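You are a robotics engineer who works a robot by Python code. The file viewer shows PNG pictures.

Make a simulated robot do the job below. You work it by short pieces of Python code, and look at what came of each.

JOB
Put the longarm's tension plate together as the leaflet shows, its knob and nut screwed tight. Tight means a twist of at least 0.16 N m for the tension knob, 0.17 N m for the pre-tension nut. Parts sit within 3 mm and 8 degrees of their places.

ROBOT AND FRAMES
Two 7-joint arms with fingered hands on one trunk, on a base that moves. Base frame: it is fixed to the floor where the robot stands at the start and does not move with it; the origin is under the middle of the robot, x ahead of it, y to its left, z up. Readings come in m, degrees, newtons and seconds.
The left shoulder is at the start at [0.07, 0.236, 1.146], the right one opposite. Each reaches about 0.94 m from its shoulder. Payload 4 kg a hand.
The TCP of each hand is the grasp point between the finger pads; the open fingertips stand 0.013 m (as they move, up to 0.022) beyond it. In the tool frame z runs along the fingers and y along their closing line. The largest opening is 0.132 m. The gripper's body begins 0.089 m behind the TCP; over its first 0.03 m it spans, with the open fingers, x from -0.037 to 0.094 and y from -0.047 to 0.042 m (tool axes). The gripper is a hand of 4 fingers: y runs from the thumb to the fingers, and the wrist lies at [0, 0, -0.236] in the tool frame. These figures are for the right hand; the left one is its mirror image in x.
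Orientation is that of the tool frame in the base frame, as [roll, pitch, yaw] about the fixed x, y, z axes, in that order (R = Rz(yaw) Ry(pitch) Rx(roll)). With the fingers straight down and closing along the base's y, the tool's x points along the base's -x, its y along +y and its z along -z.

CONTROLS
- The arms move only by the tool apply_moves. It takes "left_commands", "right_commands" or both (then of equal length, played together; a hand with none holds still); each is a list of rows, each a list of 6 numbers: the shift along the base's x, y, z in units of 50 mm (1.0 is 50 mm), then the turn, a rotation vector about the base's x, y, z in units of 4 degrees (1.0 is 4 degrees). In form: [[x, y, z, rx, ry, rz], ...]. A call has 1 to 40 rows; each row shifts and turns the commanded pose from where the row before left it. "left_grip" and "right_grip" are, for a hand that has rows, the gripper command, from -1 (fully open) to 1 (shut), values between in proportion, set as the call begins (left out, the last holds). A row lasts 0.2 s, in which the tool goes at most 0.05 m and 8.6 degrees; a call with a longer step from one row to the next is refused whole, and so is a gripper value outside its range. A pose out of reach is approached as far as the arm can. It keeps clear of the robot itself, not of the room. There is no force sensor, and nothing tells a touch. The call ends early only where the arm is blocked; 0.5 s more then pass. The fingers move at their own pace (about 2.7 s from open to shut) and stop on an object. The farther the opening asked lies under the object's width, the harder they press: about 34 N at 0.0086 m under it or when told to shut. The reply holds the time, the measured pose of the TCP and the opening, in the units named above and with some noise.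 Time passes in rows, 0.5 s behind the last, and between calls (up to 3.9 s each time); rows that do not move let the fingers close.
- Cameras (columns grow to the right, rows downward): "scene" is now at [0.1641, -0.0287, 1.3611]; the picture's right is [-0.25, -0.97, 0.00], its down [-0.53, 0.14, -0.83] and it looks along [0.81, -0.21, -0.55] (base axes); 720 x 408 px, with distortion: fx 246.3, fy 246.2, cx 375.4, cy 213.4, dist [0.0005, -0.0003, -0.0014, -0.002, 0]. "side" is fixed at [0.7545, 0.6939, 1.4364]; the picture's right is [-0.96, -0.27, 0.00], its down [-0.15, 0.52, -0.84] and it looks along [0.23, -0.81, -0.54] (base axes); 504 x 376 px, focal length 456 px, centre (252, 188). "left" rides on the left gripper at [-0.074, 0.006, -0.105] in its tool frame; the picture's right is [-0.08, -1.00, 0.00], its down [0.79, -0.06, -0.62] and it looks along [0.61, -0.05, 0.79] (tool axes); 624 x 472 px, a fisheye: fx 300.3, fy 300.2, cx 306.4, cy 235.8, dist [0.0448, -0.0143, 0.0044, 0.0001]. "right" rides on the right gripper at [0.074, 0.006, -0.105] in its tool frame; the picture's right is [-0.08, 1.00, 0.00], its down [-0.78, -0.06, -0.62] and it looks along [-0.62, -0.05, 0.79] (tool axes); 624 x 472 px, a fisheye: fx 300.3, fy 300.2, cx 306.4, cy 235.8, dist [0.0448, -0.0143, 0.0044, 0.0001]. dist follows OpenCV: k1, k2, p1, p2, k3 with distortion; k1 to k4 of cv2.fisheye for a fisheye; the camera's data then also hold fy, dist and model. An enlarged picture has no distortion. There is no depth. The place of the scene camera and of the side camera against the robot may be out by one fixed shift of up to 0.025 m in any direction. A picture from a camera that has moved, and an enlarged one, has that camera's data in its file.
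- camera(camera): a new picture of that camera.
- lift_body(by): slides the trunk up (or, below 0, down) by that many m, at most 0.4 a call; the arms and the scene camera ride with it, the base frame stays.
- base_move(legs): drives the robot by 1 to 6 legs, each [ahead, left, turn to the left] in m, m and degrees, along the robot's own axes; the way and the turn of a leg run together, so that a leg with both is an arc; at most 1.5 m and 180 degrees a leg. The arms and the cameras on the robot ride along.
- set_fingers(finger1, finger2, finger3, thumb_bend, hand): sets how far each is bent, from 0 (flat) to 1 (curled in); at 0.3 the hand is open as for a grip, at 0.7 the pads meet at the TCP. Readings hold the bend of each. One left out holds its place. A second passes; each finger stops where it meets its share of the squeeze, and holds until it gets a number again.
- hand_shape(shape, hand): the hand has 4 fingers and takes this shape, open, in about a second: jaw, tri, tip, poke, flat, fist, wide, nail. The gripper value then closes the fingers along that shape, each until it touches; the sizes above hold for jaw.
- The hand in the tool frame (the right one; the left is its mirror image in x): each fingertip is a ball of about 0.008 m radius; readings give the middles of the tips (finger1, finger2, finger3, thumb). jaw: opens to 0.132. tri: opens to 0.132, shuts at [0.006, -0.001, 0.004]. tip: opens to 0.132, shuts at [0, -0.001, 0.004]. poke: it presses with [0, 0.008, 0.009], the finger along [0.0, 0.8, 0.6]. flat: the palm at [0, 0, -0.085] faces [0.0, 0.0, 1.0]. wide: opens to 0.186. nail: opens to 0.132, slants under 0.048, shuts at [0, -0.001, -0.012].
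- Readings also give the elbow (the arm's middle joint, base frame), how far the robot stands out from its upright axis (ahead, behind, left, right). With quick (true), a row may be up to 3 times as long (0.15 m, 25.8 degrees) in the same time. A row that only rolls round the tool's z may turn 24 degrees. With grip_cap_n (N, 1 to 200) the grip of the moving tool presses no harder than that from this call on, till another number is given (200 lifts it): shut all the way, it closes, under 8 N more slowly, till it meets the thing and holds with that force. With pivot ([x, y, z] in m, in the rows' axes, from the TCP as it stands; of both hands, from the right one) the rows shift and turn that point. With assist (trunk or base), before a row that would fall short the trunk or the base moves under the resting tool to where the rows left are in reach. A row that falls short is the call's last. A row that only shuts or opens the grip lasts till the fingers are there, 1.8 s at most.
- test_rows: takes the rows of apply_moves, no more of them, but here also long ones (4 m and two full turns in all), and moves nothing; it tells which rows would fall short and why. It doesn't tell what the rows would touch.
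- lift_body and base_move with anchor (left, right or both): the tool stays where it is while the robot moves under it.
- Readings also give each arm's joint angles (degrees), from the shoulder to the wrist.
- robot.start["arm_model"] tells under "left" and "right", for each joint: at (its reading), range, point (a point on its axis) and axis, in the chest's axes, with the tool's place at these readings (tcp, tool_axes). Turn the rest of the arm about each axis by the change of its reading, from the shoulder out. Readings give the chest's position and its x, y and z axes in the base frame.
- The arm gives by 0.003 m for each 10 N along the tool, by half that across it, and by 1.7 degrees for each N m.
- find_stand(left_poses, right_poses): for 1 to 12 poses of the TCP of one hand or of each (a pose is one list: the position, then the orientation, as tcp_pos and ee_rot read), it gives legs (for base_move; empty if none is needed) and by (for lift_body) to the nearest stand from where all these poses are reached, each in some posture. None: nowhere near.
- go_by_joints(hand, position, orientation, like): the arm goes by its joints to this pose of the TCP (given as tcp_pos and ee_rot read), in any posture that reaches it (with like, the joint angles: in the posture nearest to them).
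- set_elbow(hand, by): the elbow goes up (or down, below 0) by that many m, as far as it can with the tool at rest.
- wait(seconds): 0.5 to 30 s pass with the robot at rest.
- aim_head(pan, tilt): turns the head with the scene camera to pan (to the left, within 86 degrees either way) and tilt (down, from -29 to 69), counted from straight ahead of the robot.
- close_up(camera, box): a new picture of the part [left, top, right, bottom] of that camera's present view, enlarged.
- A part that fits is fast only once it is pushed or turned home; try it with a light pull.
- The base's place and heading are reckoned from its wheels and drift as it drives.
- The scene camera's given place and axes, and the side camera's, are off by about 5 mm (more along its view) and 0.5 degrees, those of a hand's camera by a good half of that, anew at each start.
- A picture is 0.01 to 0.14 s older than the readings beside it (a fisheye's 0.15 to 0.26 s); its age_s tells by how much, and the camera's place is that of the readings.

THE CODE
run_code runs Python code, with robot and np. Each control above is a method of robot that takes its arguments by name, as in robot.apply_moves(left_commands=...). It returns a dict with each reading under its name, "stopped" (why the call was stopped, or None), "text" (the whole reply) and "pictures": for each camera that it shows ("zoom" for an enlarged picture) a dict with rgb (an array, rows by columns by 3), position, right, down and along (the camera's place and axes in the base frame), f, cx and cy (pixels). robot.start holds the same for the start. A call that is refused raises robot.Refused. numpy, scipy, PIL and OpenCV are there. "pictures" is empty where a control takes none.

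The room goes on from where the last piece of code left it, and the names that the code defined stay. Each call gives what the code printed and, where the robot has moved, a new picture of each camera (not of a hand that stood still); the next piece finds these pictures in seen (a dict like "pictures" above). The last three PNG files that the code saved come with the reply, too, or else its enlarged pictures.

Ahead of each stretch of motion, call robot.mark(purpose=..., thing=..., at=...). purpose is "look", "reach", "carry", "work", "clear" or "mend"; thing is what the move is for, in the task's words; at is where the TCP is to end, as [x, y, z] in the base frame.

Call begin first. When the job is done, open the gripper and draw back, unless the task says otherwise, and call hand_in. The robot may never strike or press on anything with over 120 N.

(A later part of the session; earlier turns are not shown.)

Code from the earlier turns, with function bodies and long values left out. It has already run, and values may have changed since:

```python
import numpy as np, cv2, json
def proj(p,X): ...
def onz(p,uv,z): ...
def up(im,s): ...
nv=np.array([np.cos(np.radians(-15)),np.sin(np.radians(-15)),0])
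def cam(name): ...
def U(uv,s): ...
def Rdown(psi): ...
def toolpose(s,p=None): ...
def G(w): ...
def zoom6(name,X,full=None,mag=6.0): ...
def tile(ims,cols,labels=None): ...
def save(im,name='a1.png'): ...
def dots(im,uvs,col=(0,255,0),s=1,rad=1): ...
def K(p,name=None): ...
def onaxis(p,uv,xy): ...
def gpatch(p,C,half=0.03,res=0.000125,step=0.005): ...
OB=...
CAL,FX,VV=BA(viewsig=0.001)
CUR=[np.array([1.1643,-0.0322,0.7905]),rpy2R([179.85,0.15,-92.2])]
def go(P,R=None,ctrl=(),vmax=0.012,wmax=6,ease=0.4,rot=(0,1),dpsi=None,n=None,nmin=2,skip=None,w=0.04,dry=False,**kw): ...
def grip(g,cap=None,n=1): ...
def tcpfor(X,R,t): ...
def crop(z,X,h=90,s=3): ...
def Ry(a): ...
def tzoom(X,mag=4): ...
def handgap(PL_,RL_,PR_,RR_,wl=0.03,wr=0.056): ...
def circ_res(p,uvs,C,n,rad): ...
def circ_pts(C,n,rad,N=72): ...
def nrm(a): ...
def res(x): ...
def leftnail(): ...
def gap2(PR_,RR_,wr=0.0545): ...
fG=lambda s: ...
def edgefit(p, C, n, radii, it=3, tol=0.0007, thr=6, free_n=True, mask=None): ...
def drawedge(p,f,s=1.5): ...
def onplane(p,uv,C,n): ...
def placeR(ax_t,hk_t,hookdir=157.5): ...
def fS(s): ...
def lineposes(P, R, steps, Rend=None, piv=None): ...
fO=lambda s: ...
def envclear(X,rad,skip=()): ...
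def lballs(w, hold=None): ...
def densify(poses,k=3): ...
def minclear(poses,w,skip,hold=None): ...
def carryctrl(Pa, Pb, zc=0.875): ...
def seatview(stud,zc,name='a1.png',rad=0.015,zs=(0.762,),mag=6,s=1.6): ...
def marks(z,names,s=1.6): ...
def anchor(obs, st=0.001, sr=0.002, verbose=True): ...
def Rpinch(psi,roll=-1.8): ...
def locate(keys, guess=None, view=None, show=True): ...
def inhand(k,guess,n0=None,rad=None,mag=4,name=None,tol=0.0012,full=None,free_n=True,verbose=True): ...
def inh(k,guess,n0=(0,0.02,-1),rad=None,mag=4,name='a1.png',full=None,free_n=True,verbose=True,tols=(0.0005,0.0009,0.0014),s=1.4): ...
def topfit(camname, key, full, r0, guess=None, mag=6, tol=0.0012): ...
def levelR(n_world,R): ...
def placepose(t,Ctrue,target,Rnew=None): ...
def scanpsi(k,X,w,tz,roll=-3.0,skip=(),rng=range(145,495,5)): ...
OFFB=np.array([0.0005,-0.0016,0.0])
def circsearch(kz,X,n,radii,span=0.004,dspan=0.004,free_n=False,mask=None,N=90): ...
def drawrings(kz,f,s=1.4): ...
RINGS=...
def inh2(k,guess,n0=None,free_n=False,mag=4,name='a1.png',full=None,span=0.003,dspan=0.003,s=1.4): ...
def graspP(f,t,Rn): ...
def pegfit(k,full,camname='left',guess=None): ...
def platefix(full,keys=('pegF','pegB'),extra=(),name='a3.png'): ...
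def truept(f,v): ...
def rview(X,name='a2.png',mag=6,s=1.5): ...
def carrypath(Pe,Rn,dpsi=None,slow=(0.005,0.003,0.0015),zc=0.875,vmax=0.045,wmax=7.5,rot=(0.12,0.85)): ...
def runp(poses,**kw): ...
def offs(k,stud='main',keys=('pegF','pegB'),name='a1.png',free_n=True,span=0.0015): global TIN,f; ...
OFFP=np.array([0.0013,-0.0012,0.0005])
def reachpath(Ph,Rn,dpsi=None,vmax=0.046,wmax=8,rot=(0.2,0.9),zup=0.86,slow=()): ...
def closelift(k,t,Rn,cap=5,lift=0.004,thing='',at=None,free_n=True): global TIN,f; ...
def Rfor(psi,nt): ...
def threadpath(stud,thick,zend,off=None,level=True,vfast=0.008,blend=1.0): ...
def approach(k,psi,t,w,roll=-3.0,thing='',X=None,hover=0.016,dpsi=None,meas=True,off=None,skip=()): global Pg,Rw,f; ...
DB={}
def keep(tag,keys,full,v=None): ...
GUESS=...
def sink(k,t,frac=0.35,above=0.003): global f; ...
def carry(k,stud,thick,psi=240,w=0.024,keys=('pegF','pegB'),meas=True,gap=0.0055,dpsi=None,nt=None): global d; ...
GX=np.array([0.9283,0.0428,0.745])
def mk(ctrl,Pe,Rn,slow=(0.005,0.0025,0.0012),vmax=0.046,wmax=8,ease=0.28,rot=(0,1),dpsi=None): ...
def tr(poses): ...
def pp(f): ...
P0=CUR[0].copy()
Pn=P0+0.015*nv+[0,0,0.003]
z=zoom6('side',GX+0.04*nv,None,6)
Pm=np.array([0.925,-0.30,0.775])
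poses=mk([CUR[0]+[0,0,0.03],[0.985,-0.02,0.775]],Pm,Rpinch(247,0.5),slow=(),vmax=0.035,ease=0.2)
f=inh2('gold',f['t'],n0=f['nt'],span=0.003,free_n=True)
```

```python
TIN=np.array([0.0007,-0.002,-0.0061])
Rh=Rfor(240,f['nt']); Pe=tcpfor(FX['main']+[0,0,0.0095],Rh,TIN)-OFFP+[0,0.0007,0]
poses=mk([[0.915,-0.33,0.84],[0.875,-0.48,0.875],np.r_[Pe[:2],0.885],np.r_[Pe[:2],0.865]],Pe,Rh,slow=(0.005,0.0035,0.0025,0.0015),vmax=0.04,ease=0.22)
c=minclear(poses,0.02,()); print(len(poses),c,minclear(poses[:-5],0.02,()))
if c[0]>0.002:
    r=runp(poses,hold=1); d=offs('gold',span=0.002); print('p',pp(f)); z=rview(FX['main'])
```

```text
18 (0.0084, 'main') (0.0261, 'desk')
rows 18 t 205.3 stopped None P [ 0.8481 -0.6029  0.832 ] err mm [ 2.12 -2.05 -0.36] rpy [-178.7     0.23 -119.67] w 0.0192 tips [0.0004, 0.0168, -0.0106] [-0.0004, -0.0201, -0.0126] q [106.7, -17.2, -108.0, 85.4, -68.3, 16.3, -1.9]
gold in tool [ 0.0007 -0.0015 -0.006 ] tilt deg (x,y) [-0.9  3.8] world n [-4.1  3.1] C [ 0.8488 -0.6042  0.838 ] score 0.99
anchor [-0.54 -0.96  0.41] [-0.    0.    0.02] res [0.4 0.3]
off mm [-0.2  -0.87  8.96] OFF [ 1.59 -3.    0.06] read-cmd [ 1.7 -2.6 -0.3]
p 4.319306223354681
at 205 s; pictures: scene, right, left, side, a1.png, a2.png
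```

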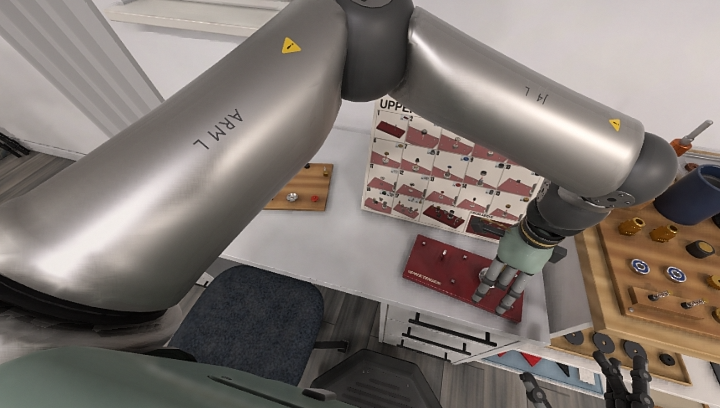

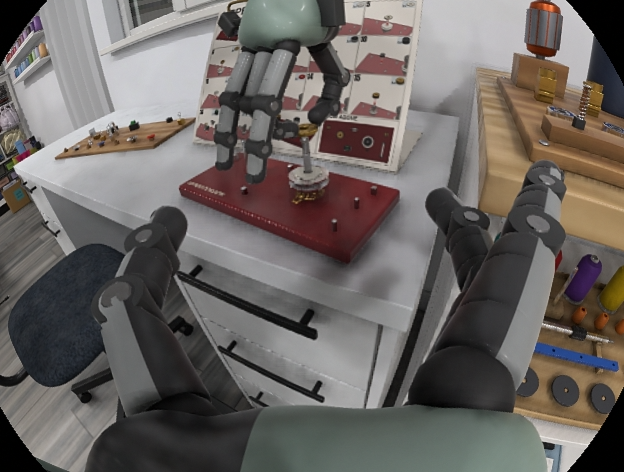

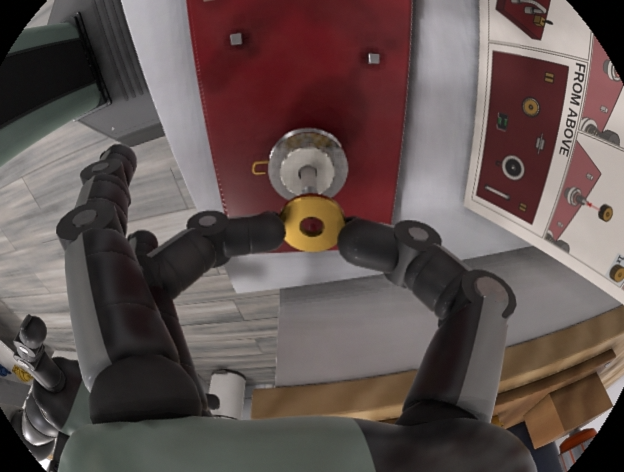

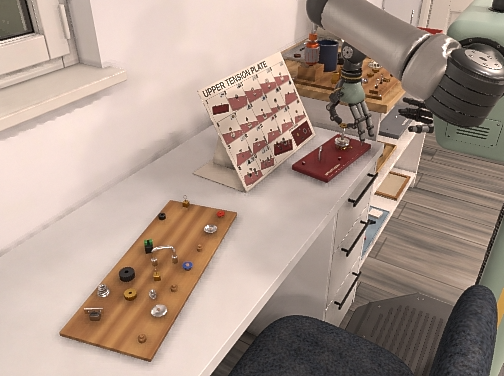

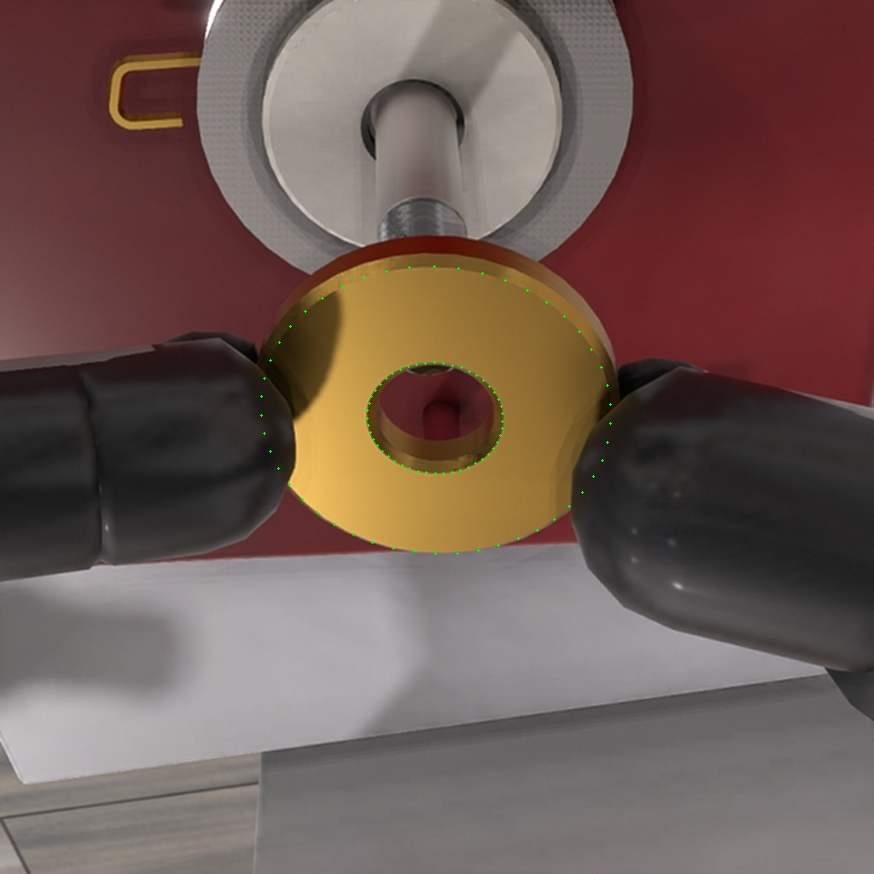

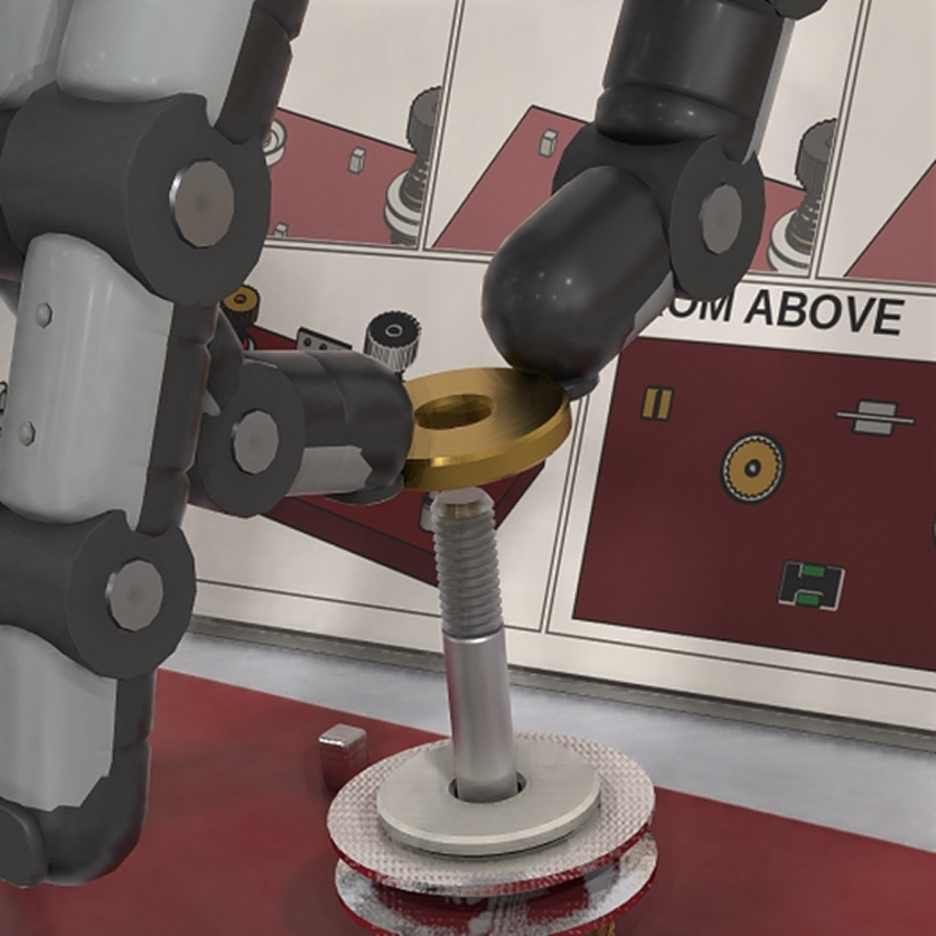

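```python
poses=threadpath('main',0.004,0.7908,off=np.array([0.0014,-0.0016,0.0003])); print([np.round(p[0],4).tolist() for p in poses])
r=runp(poses)
z=zoom6('right',[*FX['main'][:2],0.80],None,6); a=z['rgb']
robot.mark(purpose='clear',thing='gold washer',at=[float(x) for x in CUR[0]])
if r['left_width']>0.012: r=grip(G(0.033))
k_=seatview('main',0.80,'a2.png',zs=(0.7948,),rad=0.014); save(a,'a1.png')
```

```text
[[0.8459, -0.6008, 0.8323], [0.8459, -0.601, 0.8306], [0.8459, -0.601, 0.8288], [0.8459, -0.601, 0.8268], [0.8459, -0.601, 0.8248], [0.8459, -0.601, 0.8218], [0.8459, -0.601, 0.8168], [0.8459, -0.601, 0.8088], [0.8459, -0.601, 0.8008], [0.8459, -0.601, 0.7933], [0.8459, -0.601, 0.7908]]
rows 10 t 207.6 stopped None P [ 0.8483 -0.6021  0.7908] err mm [ 2.4  -1.11  0.03] rpy [ 176.06    1.27 -120.  ] w 0.0179 tips [-0.0002, 0.016, -0.011] [-0.0003, -0.0202, -0.0115] q [101.9, -20.6, -112.6, 77.4, -67.7, 20.3, -6.9]
t 209.3 stopped None w 0.0332 tips [-0.0002, 0.0248, -0.0099] [-0.0003, -0.0262, -0.0121] [0.8467, -0.6034, 0.7901] [176.1, 1.2, -120.0]
at 209 s; pictures: scene, left, side, a2.png, a1.png
```

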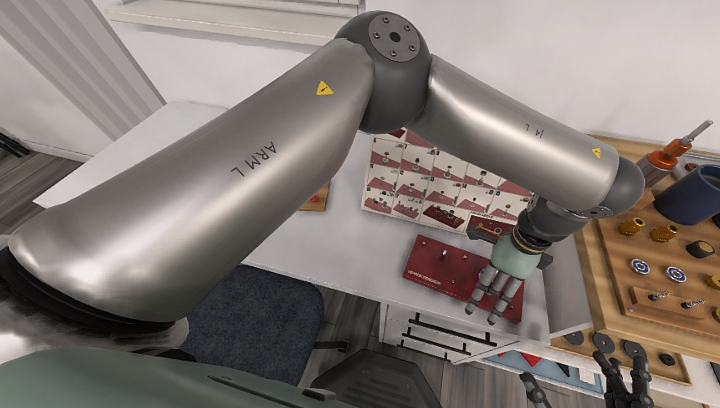

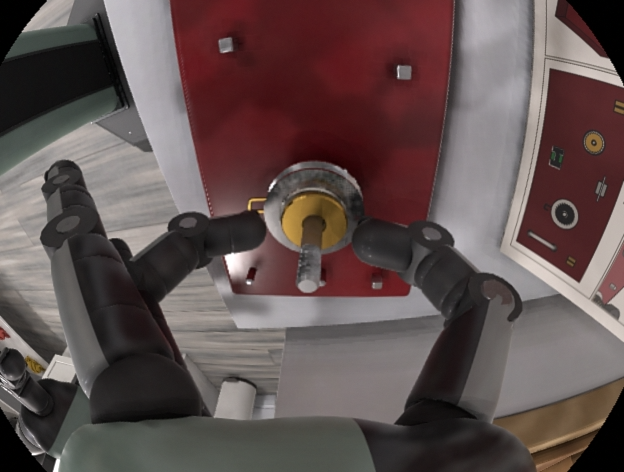

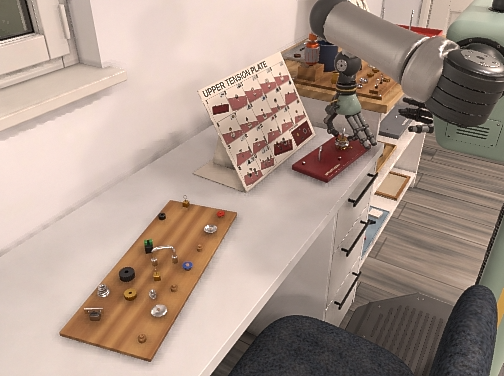

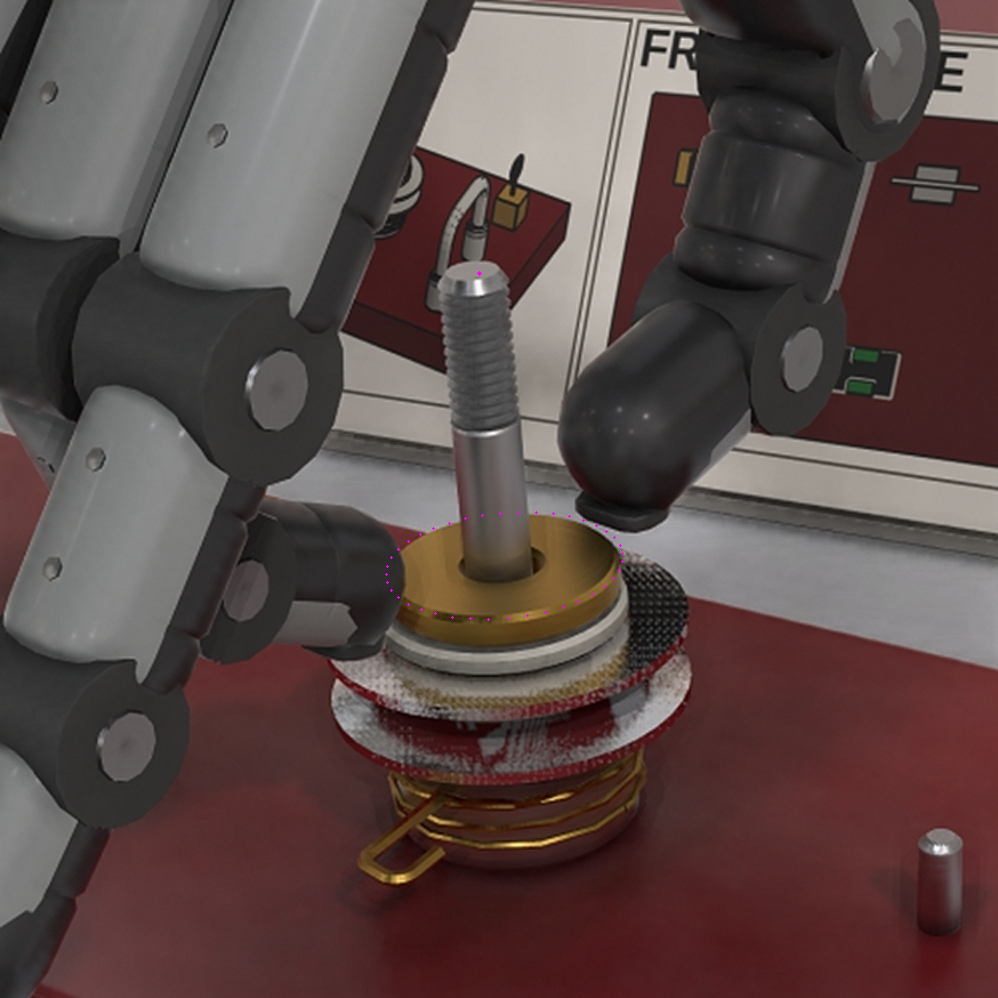

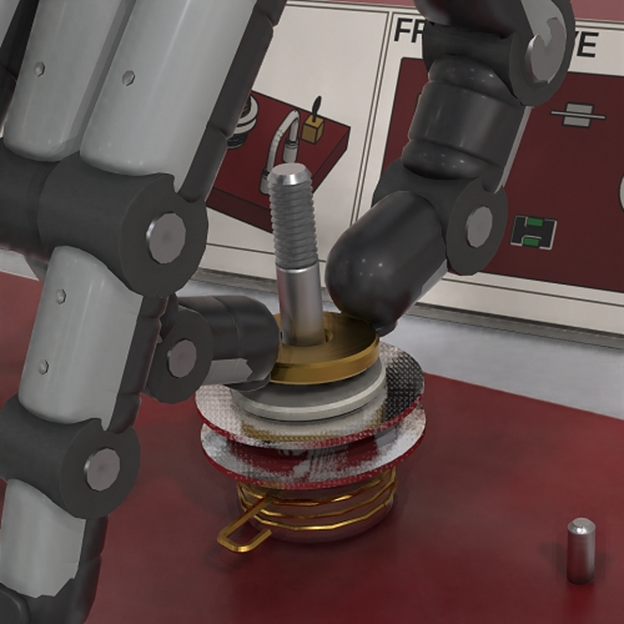

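```python
OB['main']=[OB['main'][0],(FX['main'][0],FX['main'][1],0.022,0.7882),(FX['main'][0],FX['main'][1],0.015,0.7946)]
FX['gold']=FX['goldped']
fs=cam('side'); Xc=np.array([1.237,0.1454,0.76])
z=zoom6('side',Xc,fs,6); zc=K(z); a=crop(z,Xc,60,7)
for zz,rr in ((0.7505,0.0125),(0.769,0.007)):
    u0,v0=proj(zc,Xc)
    dots(a,[(proj(zc,X)-[u0,v0]+59.5)*7 for X in circ_pts(np.r_[Xc[:2],zz],np.array([0,0,1.]),rr,30)],rad=2)
save(a,'a1.png')
scanpsi('cone',[1.237,0.1454,0.7497],0.034,-0.003,roll=0)
for psi in (225,240,255,285,330):
  for pit in (0,):
    R=Rpinch(psi,0); P=np.array([1.237,0.1454,0.7468])
    poses=reachpath(P+[0,0,0.03],R)+[(P,R)]
    print(psi,tr(poses))
```

```text
cone 245:5 395:3 400:4 405:7 410:11 415:12 420:8 425:4
225 left hand would fall short: row 22, 23 (row 22: joint 3 at its end (1 is at the shoulder); short by 0.01 m and 0.0 degrees; another posture of the arm reaches the last po
240 left hand would fall short: row 22, 23 (row 22: joint 3 at its end (1 is at the shoulder); short by 0.01 m and 0.0 degrees; another posture of the arm reaches the last po
255 left hand would fall short: row 22, 23 (row 22: joint 3 at its end (1 is at the shoulder); short by 0.01 m and 0.0 degrees; another posture of the arm reaches the last po
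285 left hand would fall short: row 22, 23 (row 22: joint 3 at its end (1 is at the shoulder); short by 0.01 m and 0.0 degrees; another posture of the arm reaches the last po
330 left hand would fall short: row 23, 24 (row 23: joint 3 at its end (1 is at the shoulder); short by 0.011 m and 0.0 degrees; another posture of the arm reaches the last p
at 209 s; pictures: scene, side, a1.png
```

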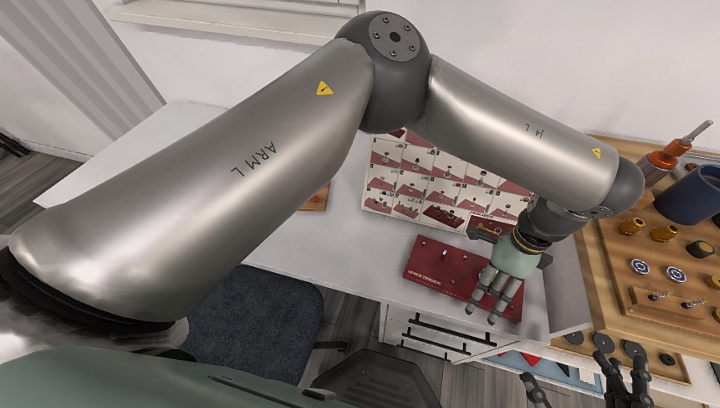

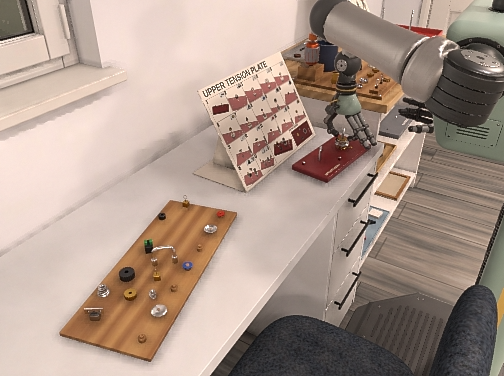

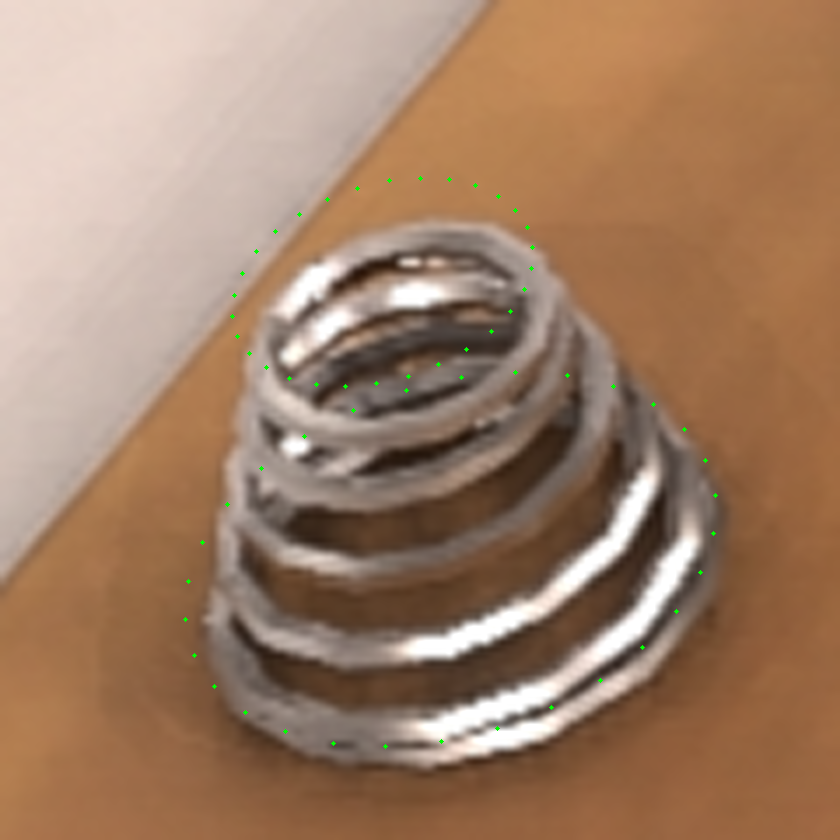

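```python
FX['cone']=np.array([1.2368,0.1458,0.7665]); CB=np.array([1.2368,0.1458,0.7497])
print(Ry(10)@np.array([0,0,1.]))
def clr(k,X,R,t,w,skip=()):
    P=tcpfor(X,R,t); B=lballs(w); return envclear(P+B[:,:3]@R.T,B[:,3],(k,'pin_'+k,'board','desk')+tuple(skip))
for psi,pit in ((245,-6),(245,-9),(250,-9),(395,6),(405,6),(410,6),(410,9)):
    R=Rdown(psi)@Ry(pit); t=np.array([0,-0.002,-0.003]); P=tcpfor(CB,R,t)
    poses=reachpath(P+[0,0,0.03],R,dpsi=psi-240)+[(P,R)]
    print(psi,pit,clr('cone',CB,R,t,0.034),len(poses),tr(poses))
```

```text
[0.1736 0.     0.9848]
245 -6 (0.0037, 'nut') 26 every row is in reach
245 -9 (0.0029, 'nut') 26 every row is in reach
250 -9 (-0.0014, 'nut') 26 every row is in reach
395 6 (0.0041, 'guide') 32 every row is in reach
405 6 (0.0097, 'guide') 33 every row is in reach
410 6 (0.0136, 'guide') 34 every row is in reach
410 9 (0.0139, 'nut') 34 every row is in reach
at 209 s; pictures: scene, side
```

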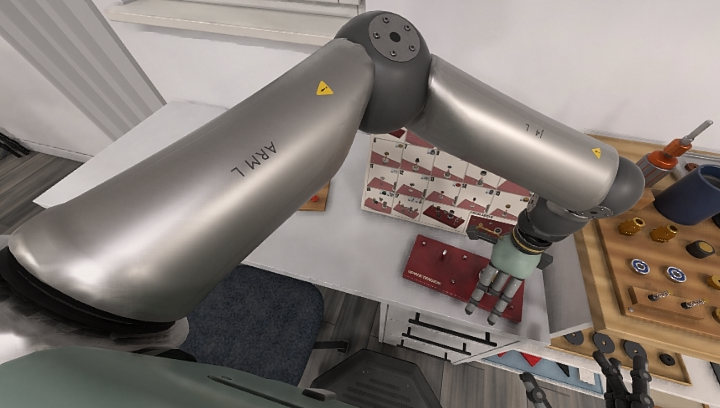

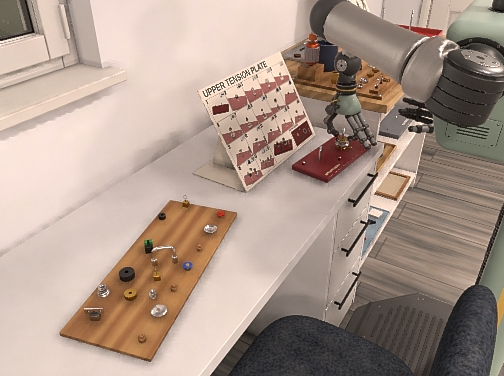

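```python
Rw=Rdown(410)@Ry(6); TB=np.array([0,-0.002,-0.0029]); Pg=tcpfor(CB,Rw,TB)-OFFB; Ph=Pg+[0,0,0.027]
poses=reachpath(Ph,Rw,dpsi=170,slow=(0.005,0.0025,0.0012),rot=(0.12,0.97),wmax=8.4); c=minclear(poses[2:],0.034,()); print(len(poses),c,minclear([(Ph,Rw),(Pg,Rw)],0.034,('cone','board','desk')))
robot.mark(purpose='reach',thing='cone spring',at=[float(x) for x in Pg])
if c[0]>0.003:
    r=runp(poses,grip=G(0.034),hold=1)
    full=cam('left'); z=zoom6('left',CB+[0,0,0.008],full,5); kz=K(z); im=up(z['rgb'],1.4)
    for zz,rr in ((0.7505,0.012),(0.7657,0.00725)): dots(im,[proj(kz,X) for X in circ_pts(np.r_[CB[:2],zz],np.array([0,0,1.]),rr,30)],s=1.4,rad=2)
    save(im,'a1.png')
```

```text
34 (0.0081, 'cone') (0.0122, 'guide')
rows 34 t 217.1 stopped None P [1.2396 0.1455 0.7736] err mm [ 1.57 -0.85 -0.19] rpy [-179.9    -6.01   50.03] w 0.0334 tips [-0.0002, 0.0248, -0.0099] [-0.0003, -0.0262, -0.0121] q [89.5, 38.5, -140.2, 20.8, -62.1, 40.7, 60.0]
at 217 s; pictures: scene, right, left, side, a1.png
```

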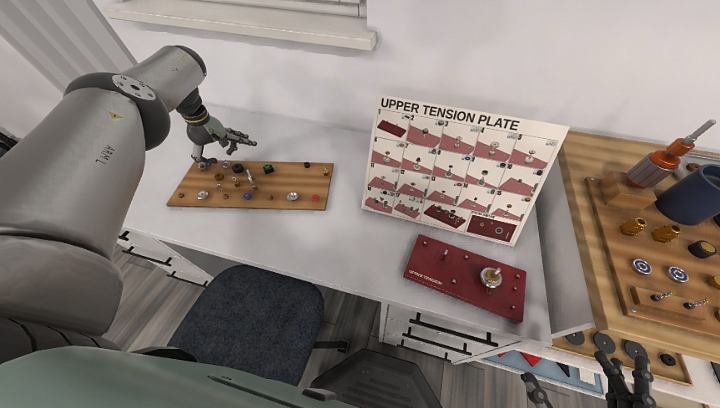

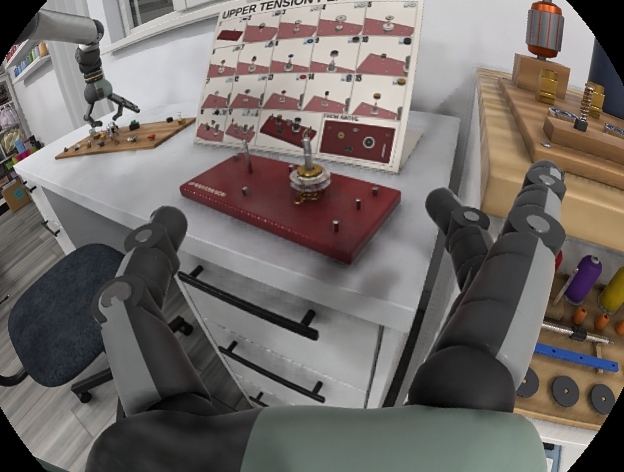

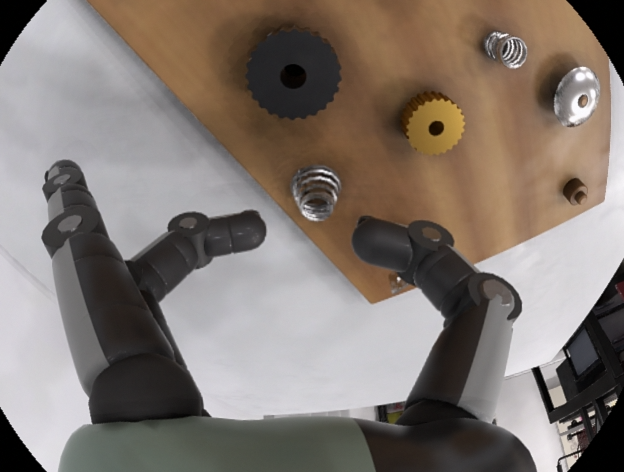

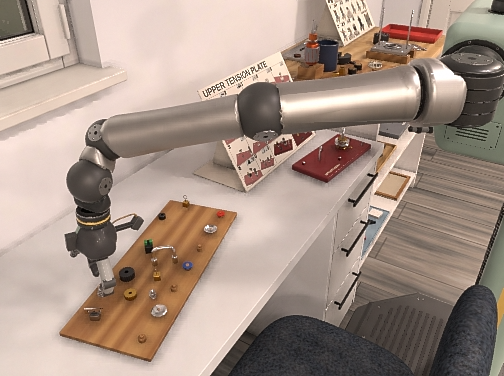

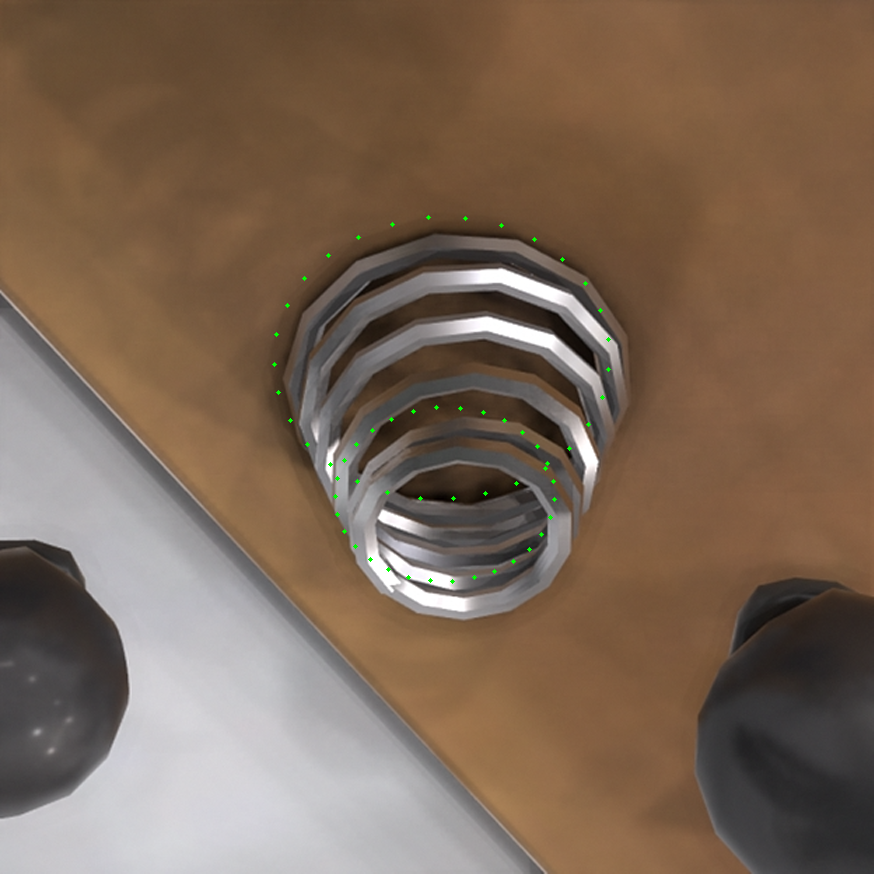

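```python
keep('conehover',GUESS,full)
Xb=onz(kz,U((458,374),1.4),0.7505); print(Xb, onaxis(kz,U((464,532),1.4),Xb))
RINGS['cone']=[(0.00725,0,1),(0.0056,0,0.6),(0.012,-0.0172,1)]
Pt,Rt=toolpose('left',full)
f=inh2('cone',Rt.T@(np.r_[Xb[:2],0.7677]-Pt),span=0.0012,dspan=0.001,mag=5,full=full)
save(tile([gpatch(DB[('conehover','knob')],[1.211,0.0947,0.768],0.025,0.0001),gpatch(DB[('conehover','nut')],[1.177,0.142,0.763],0.025,0.0001),gpatch(DB[('goldhover','knob')],[1.211,0.0947,0.768],0.025,0.0001)],3),'a2.png')
```

```text
[1.2362 0.147  0.7505] (np.float64(0.7684885208423514), np.float64(4.324483905728113e-05))
cone in tool [-0.0013 -0.0035  0.0051] tilt deg (x,y) [ 6.  -0.1] world n [0. 0.] C [1.2364 0.1472 0.7684] score 1.46
at 217 s; pictures: a1.png, a2.png
```

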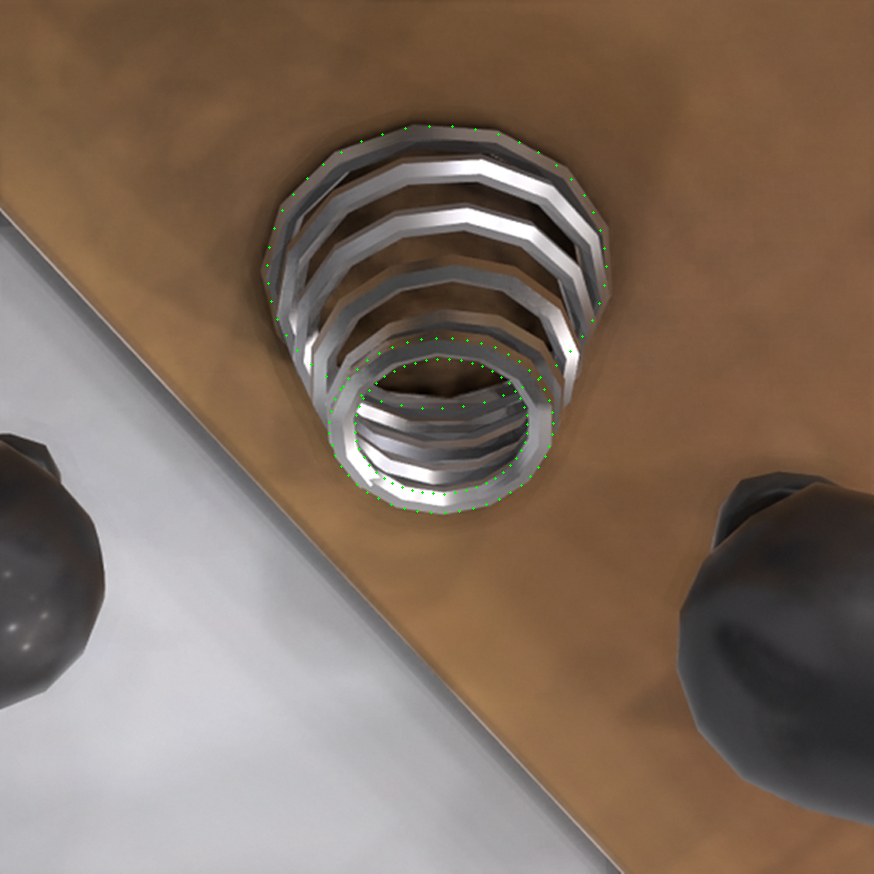

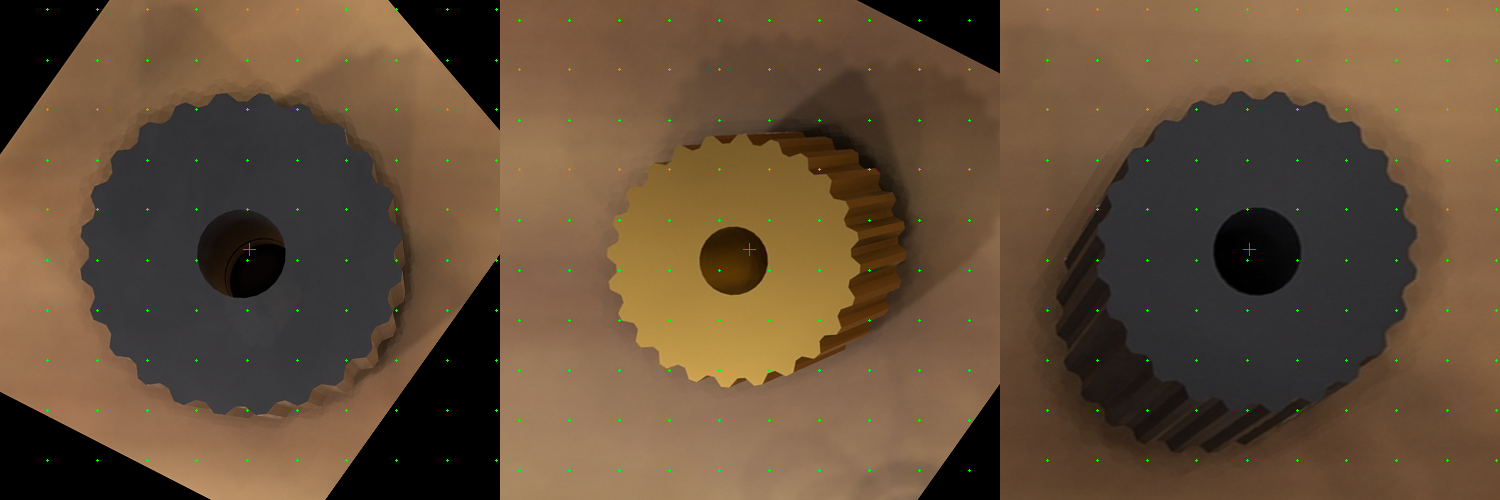

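```python
TC=np.array([0.0014,-0.002,-0.0208]); Pg=tcpfor(CB+[0,0,0.018],Rw,TC)-OFFB
Pm=graspP(f,TC,Rw); print((Pm-Pg)*1e3)
Pn=Pg+0.6*(Pm-Pg); Pn[2]=Pm[2]+0.003
r=go(Pn,ctrl=[np.r_[Pn[:2],CUR[0][2]-0.003]],vmax=0.007,hold=1)
f=inh2('cone',TC+[0,0,0.003],span=0.002,dspan=0.002,mag=4.5); print('to grasp',((graspP(f,TC,Rw)-Pg)*1e3).round(1))
z=zoom6('side',CB,None,6); save(up(z['rgb'],2),'a2.png')
```

```text
[-1.4245  0.6593  0.9314]
rows 6 t 218.5 stopped None P [1.2384 0.1465 0.7516] err mm [ 0.93 -0.56  0.8 ] rpy [-179.73   -6.04   49.93] w 0.0334 tips [-0.0002, 0.0248, -0.0099] [-0.0003, -0.0262, -0.0121] q [86.3, 37.7, -141.4, 19.1, -58.3, 42.6, 62.6]
cone in tool [ 0.0008 -0.0023 -0.0175] tilt deg (x,y) [ 6.  -0.3] world n [0. 0.] C [1.236  0.1472 0.7691] score 1.38
to grasp [-1.2  0.3  0.6]
at 219 s; pictures: scene, left, side, a1.png, a2.png
```

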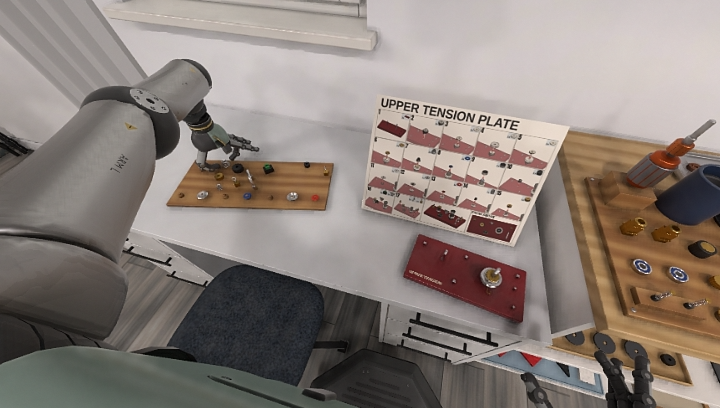

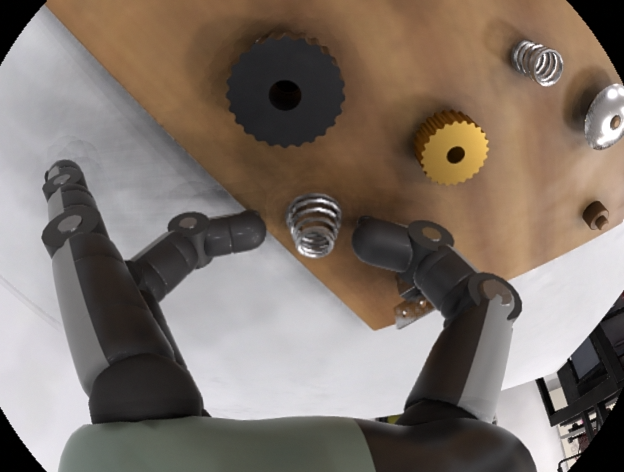

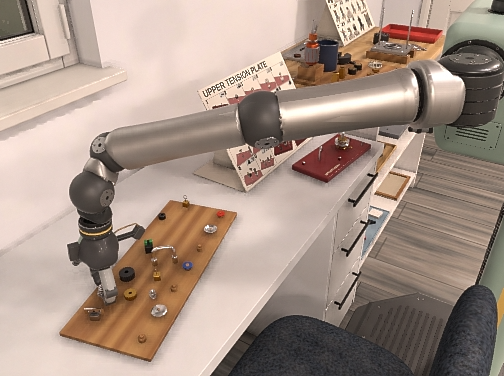

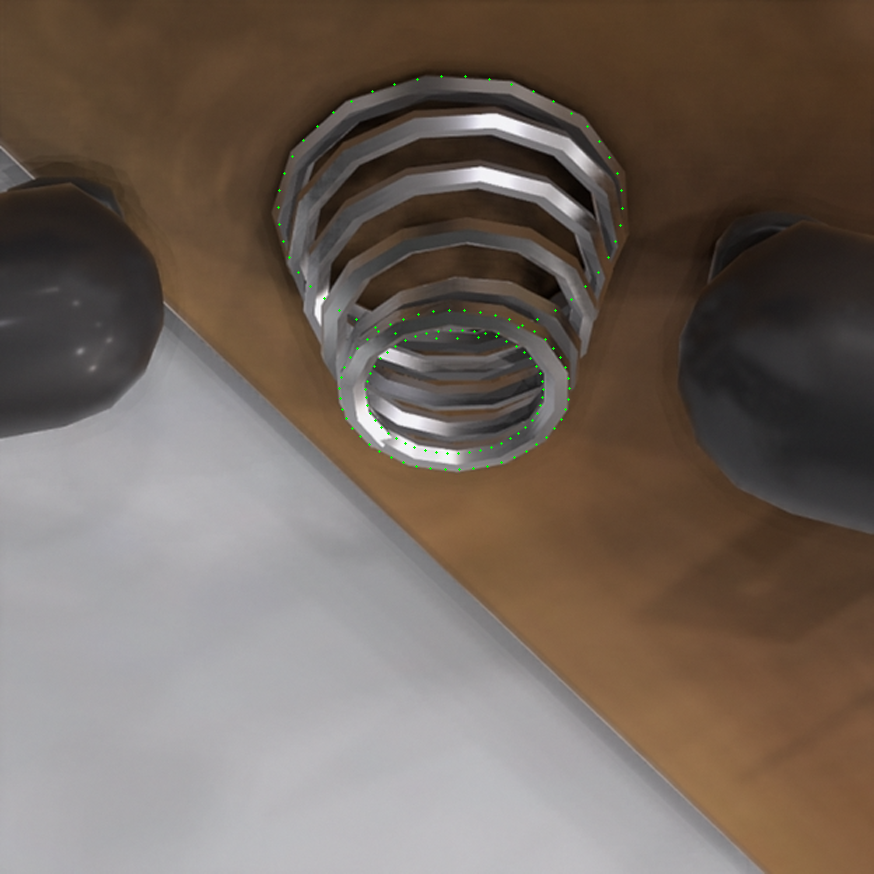

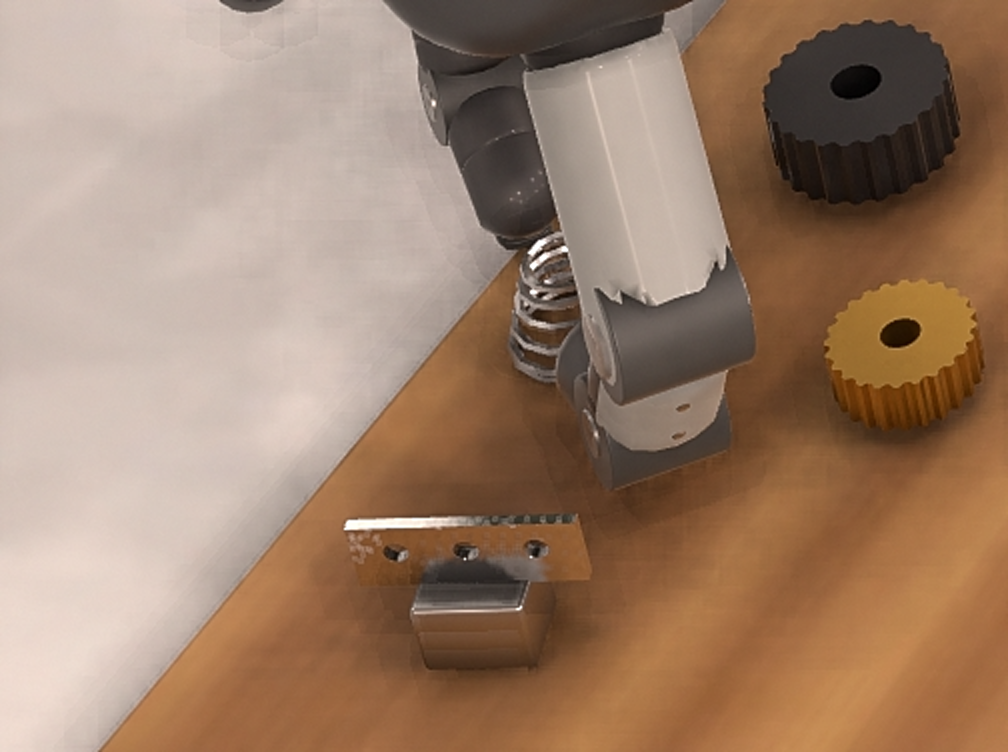

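```python
def closelift2(k,t,Rn,cap=5,lift=0.005,thing='',at=None,tolz=0.001,mag=4,hold=2):
    global f,TIN
    r=go(graspP(f,t,Rn),Rn,nmin=2,hold=1)
    f=inh2(k,t,span=0.001,dspan=0.0015,name=None,mag=mag); e=f['t']-t; p0=pp(f)
    if abs(e[2])>tolz or abs(e[0])>0.001 or abs(e[1])>0.002: print('not closed',e); save(drawrings(f['kz'],f),'a1.png'); return None
    r=grip(1.0,cap=cap,n=2)
    f=inh2(k,f['t'],n0=f['nt'],free_n=True,span=0.002,dspan=0.0015,name='a3.png',mag=mag,s=1); p1=pp(f)
    robot.mark(purpose='carry',thing=thing,at=[float(x) for x in at])
    r=go(CUR[0]+[0,0,lift],nmin=2,hold=hold)
    f=inh2(k,f['t'],n0=f['nt'],free_n=True,span=0.002,dspan=0.002,mag=mag); TIN=f['t'].copy(); print('p open, closed, lifted',round(p0,2),round(p1,2),round(pp(f),2))
    return r
TC=np.array([0.0014,-0.002,-0.0203])
r=closelift2('cone',TC,Rw,thing='cone spring',at=[0.846,-0.602,0.793],mag=4.5)
```

```text
rows 3 t 219.2 stopped None P [1.2378 0.1449 0.7487] err mm [ 0.67 -2.13  0.75] rpy [-179.79   -6.04   50.04] w 0.0334 tips [-0.0002, 0.0248, -0.0099] [-0.0003, -0.0262, -0.0121] q [86.0, 37.8, -140.8, 19.2, -58.2, 42.1, 62.6]
cone in tool [ 0.0013 -0.0019 -0.0196] tilt deg (x,y) [ 6.  -0.2] world n [0. 0.] C [1.2359 0.1454 0.7683] score 1.35
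t 220.9 stopped None w 0.0165 tips [0.0001, 0.0162, -0.0117] [0.0003, -0.0199, -0.0112] [1.2384, 0.1451, 0.7479] [-179.7, -6.0, 50.1]
cone in tool [ 0.0016 -0.0023 -0.0201] tilt deg (x,y) [6.8 0.4] world n [1.  0.2] C [1.236  0.1458 0.769 ] score 1.4
rows 4 t 221.9 stopped None P [1.2368 0.1445 0.7545] err mm [-0.32 -2.51  1.54] rpy [-179.85   -6.04   50.02] w 0.014 tips [-0.0002, 0.0145, -0.0106] [-0.0001, -0.0194, -0.0125] q [86.8, 38.0, -140.5, 19.5, -59.2, 41.7, 61.9]
cone in tool [ 0.0019 -0.0025 -0.0178] tilt deg (x,y) [7.2 0.2] world n [1.  0.7] C [1.2349 0.1461 0.7724] score 1.45
p open, closed, lifted 13.19 13.71 12.56
at 222 s; pictures: scene, left, side, a3.png, a1.png
```

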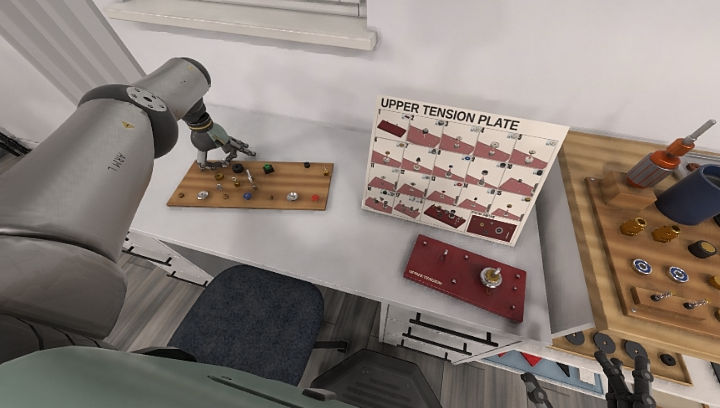

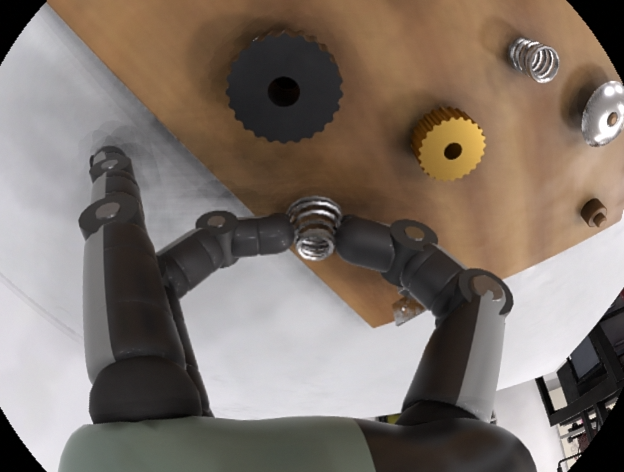

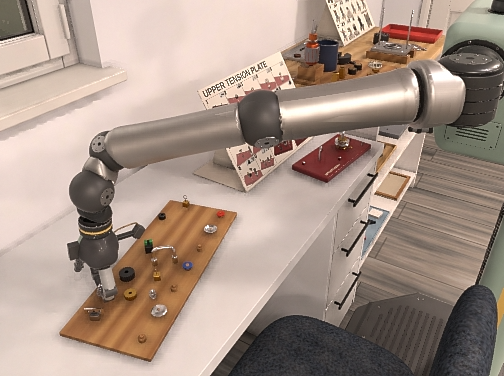

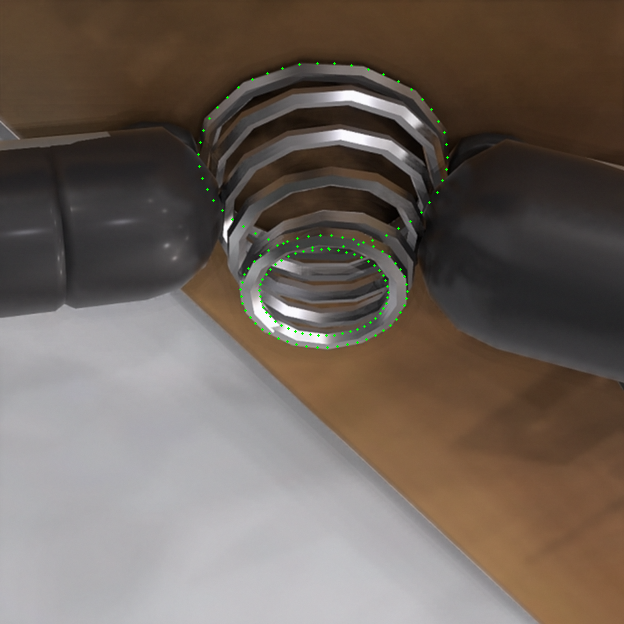

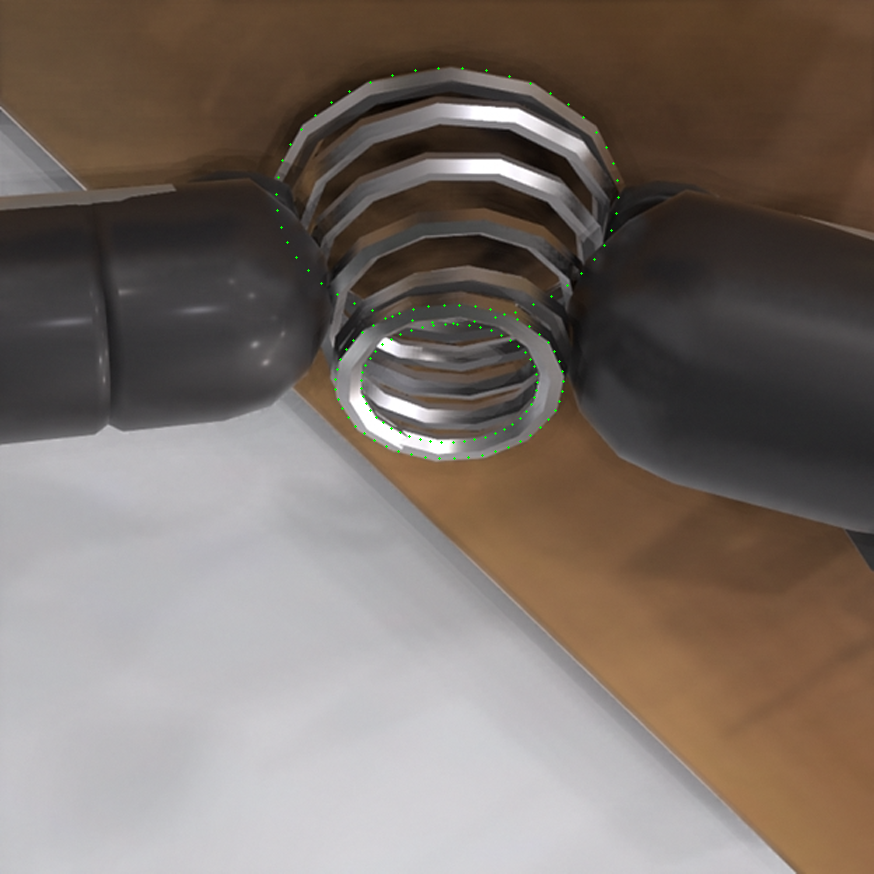

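```python
r=robot.wait(seconds=1); print(r['left_width'],r['left_fingertips'])
f=inh2('cone',f['t'],n0=f['nt'],free_n=True,span=0.002,dspan=0.002,mag=4.5); print(pp(f))
```

```text
0.0143 [[-0.0229, 0.0862, 0.0004], [-0.0002, 0.0145, -0.0106], [0.0235, 0.0915, -0.0035], [-0.0001, -0.0194, -0.0125]]
cone in tool [ 0.0021 -0.0022 -0.0175] tilt deg (x,y) [6.8 0.8] world n [1.3 0. ] C [1.2352 0.146  0.772 ] score 1.42
12.503185536362537
at 223 s; pictures: scene, side, a1.png
```

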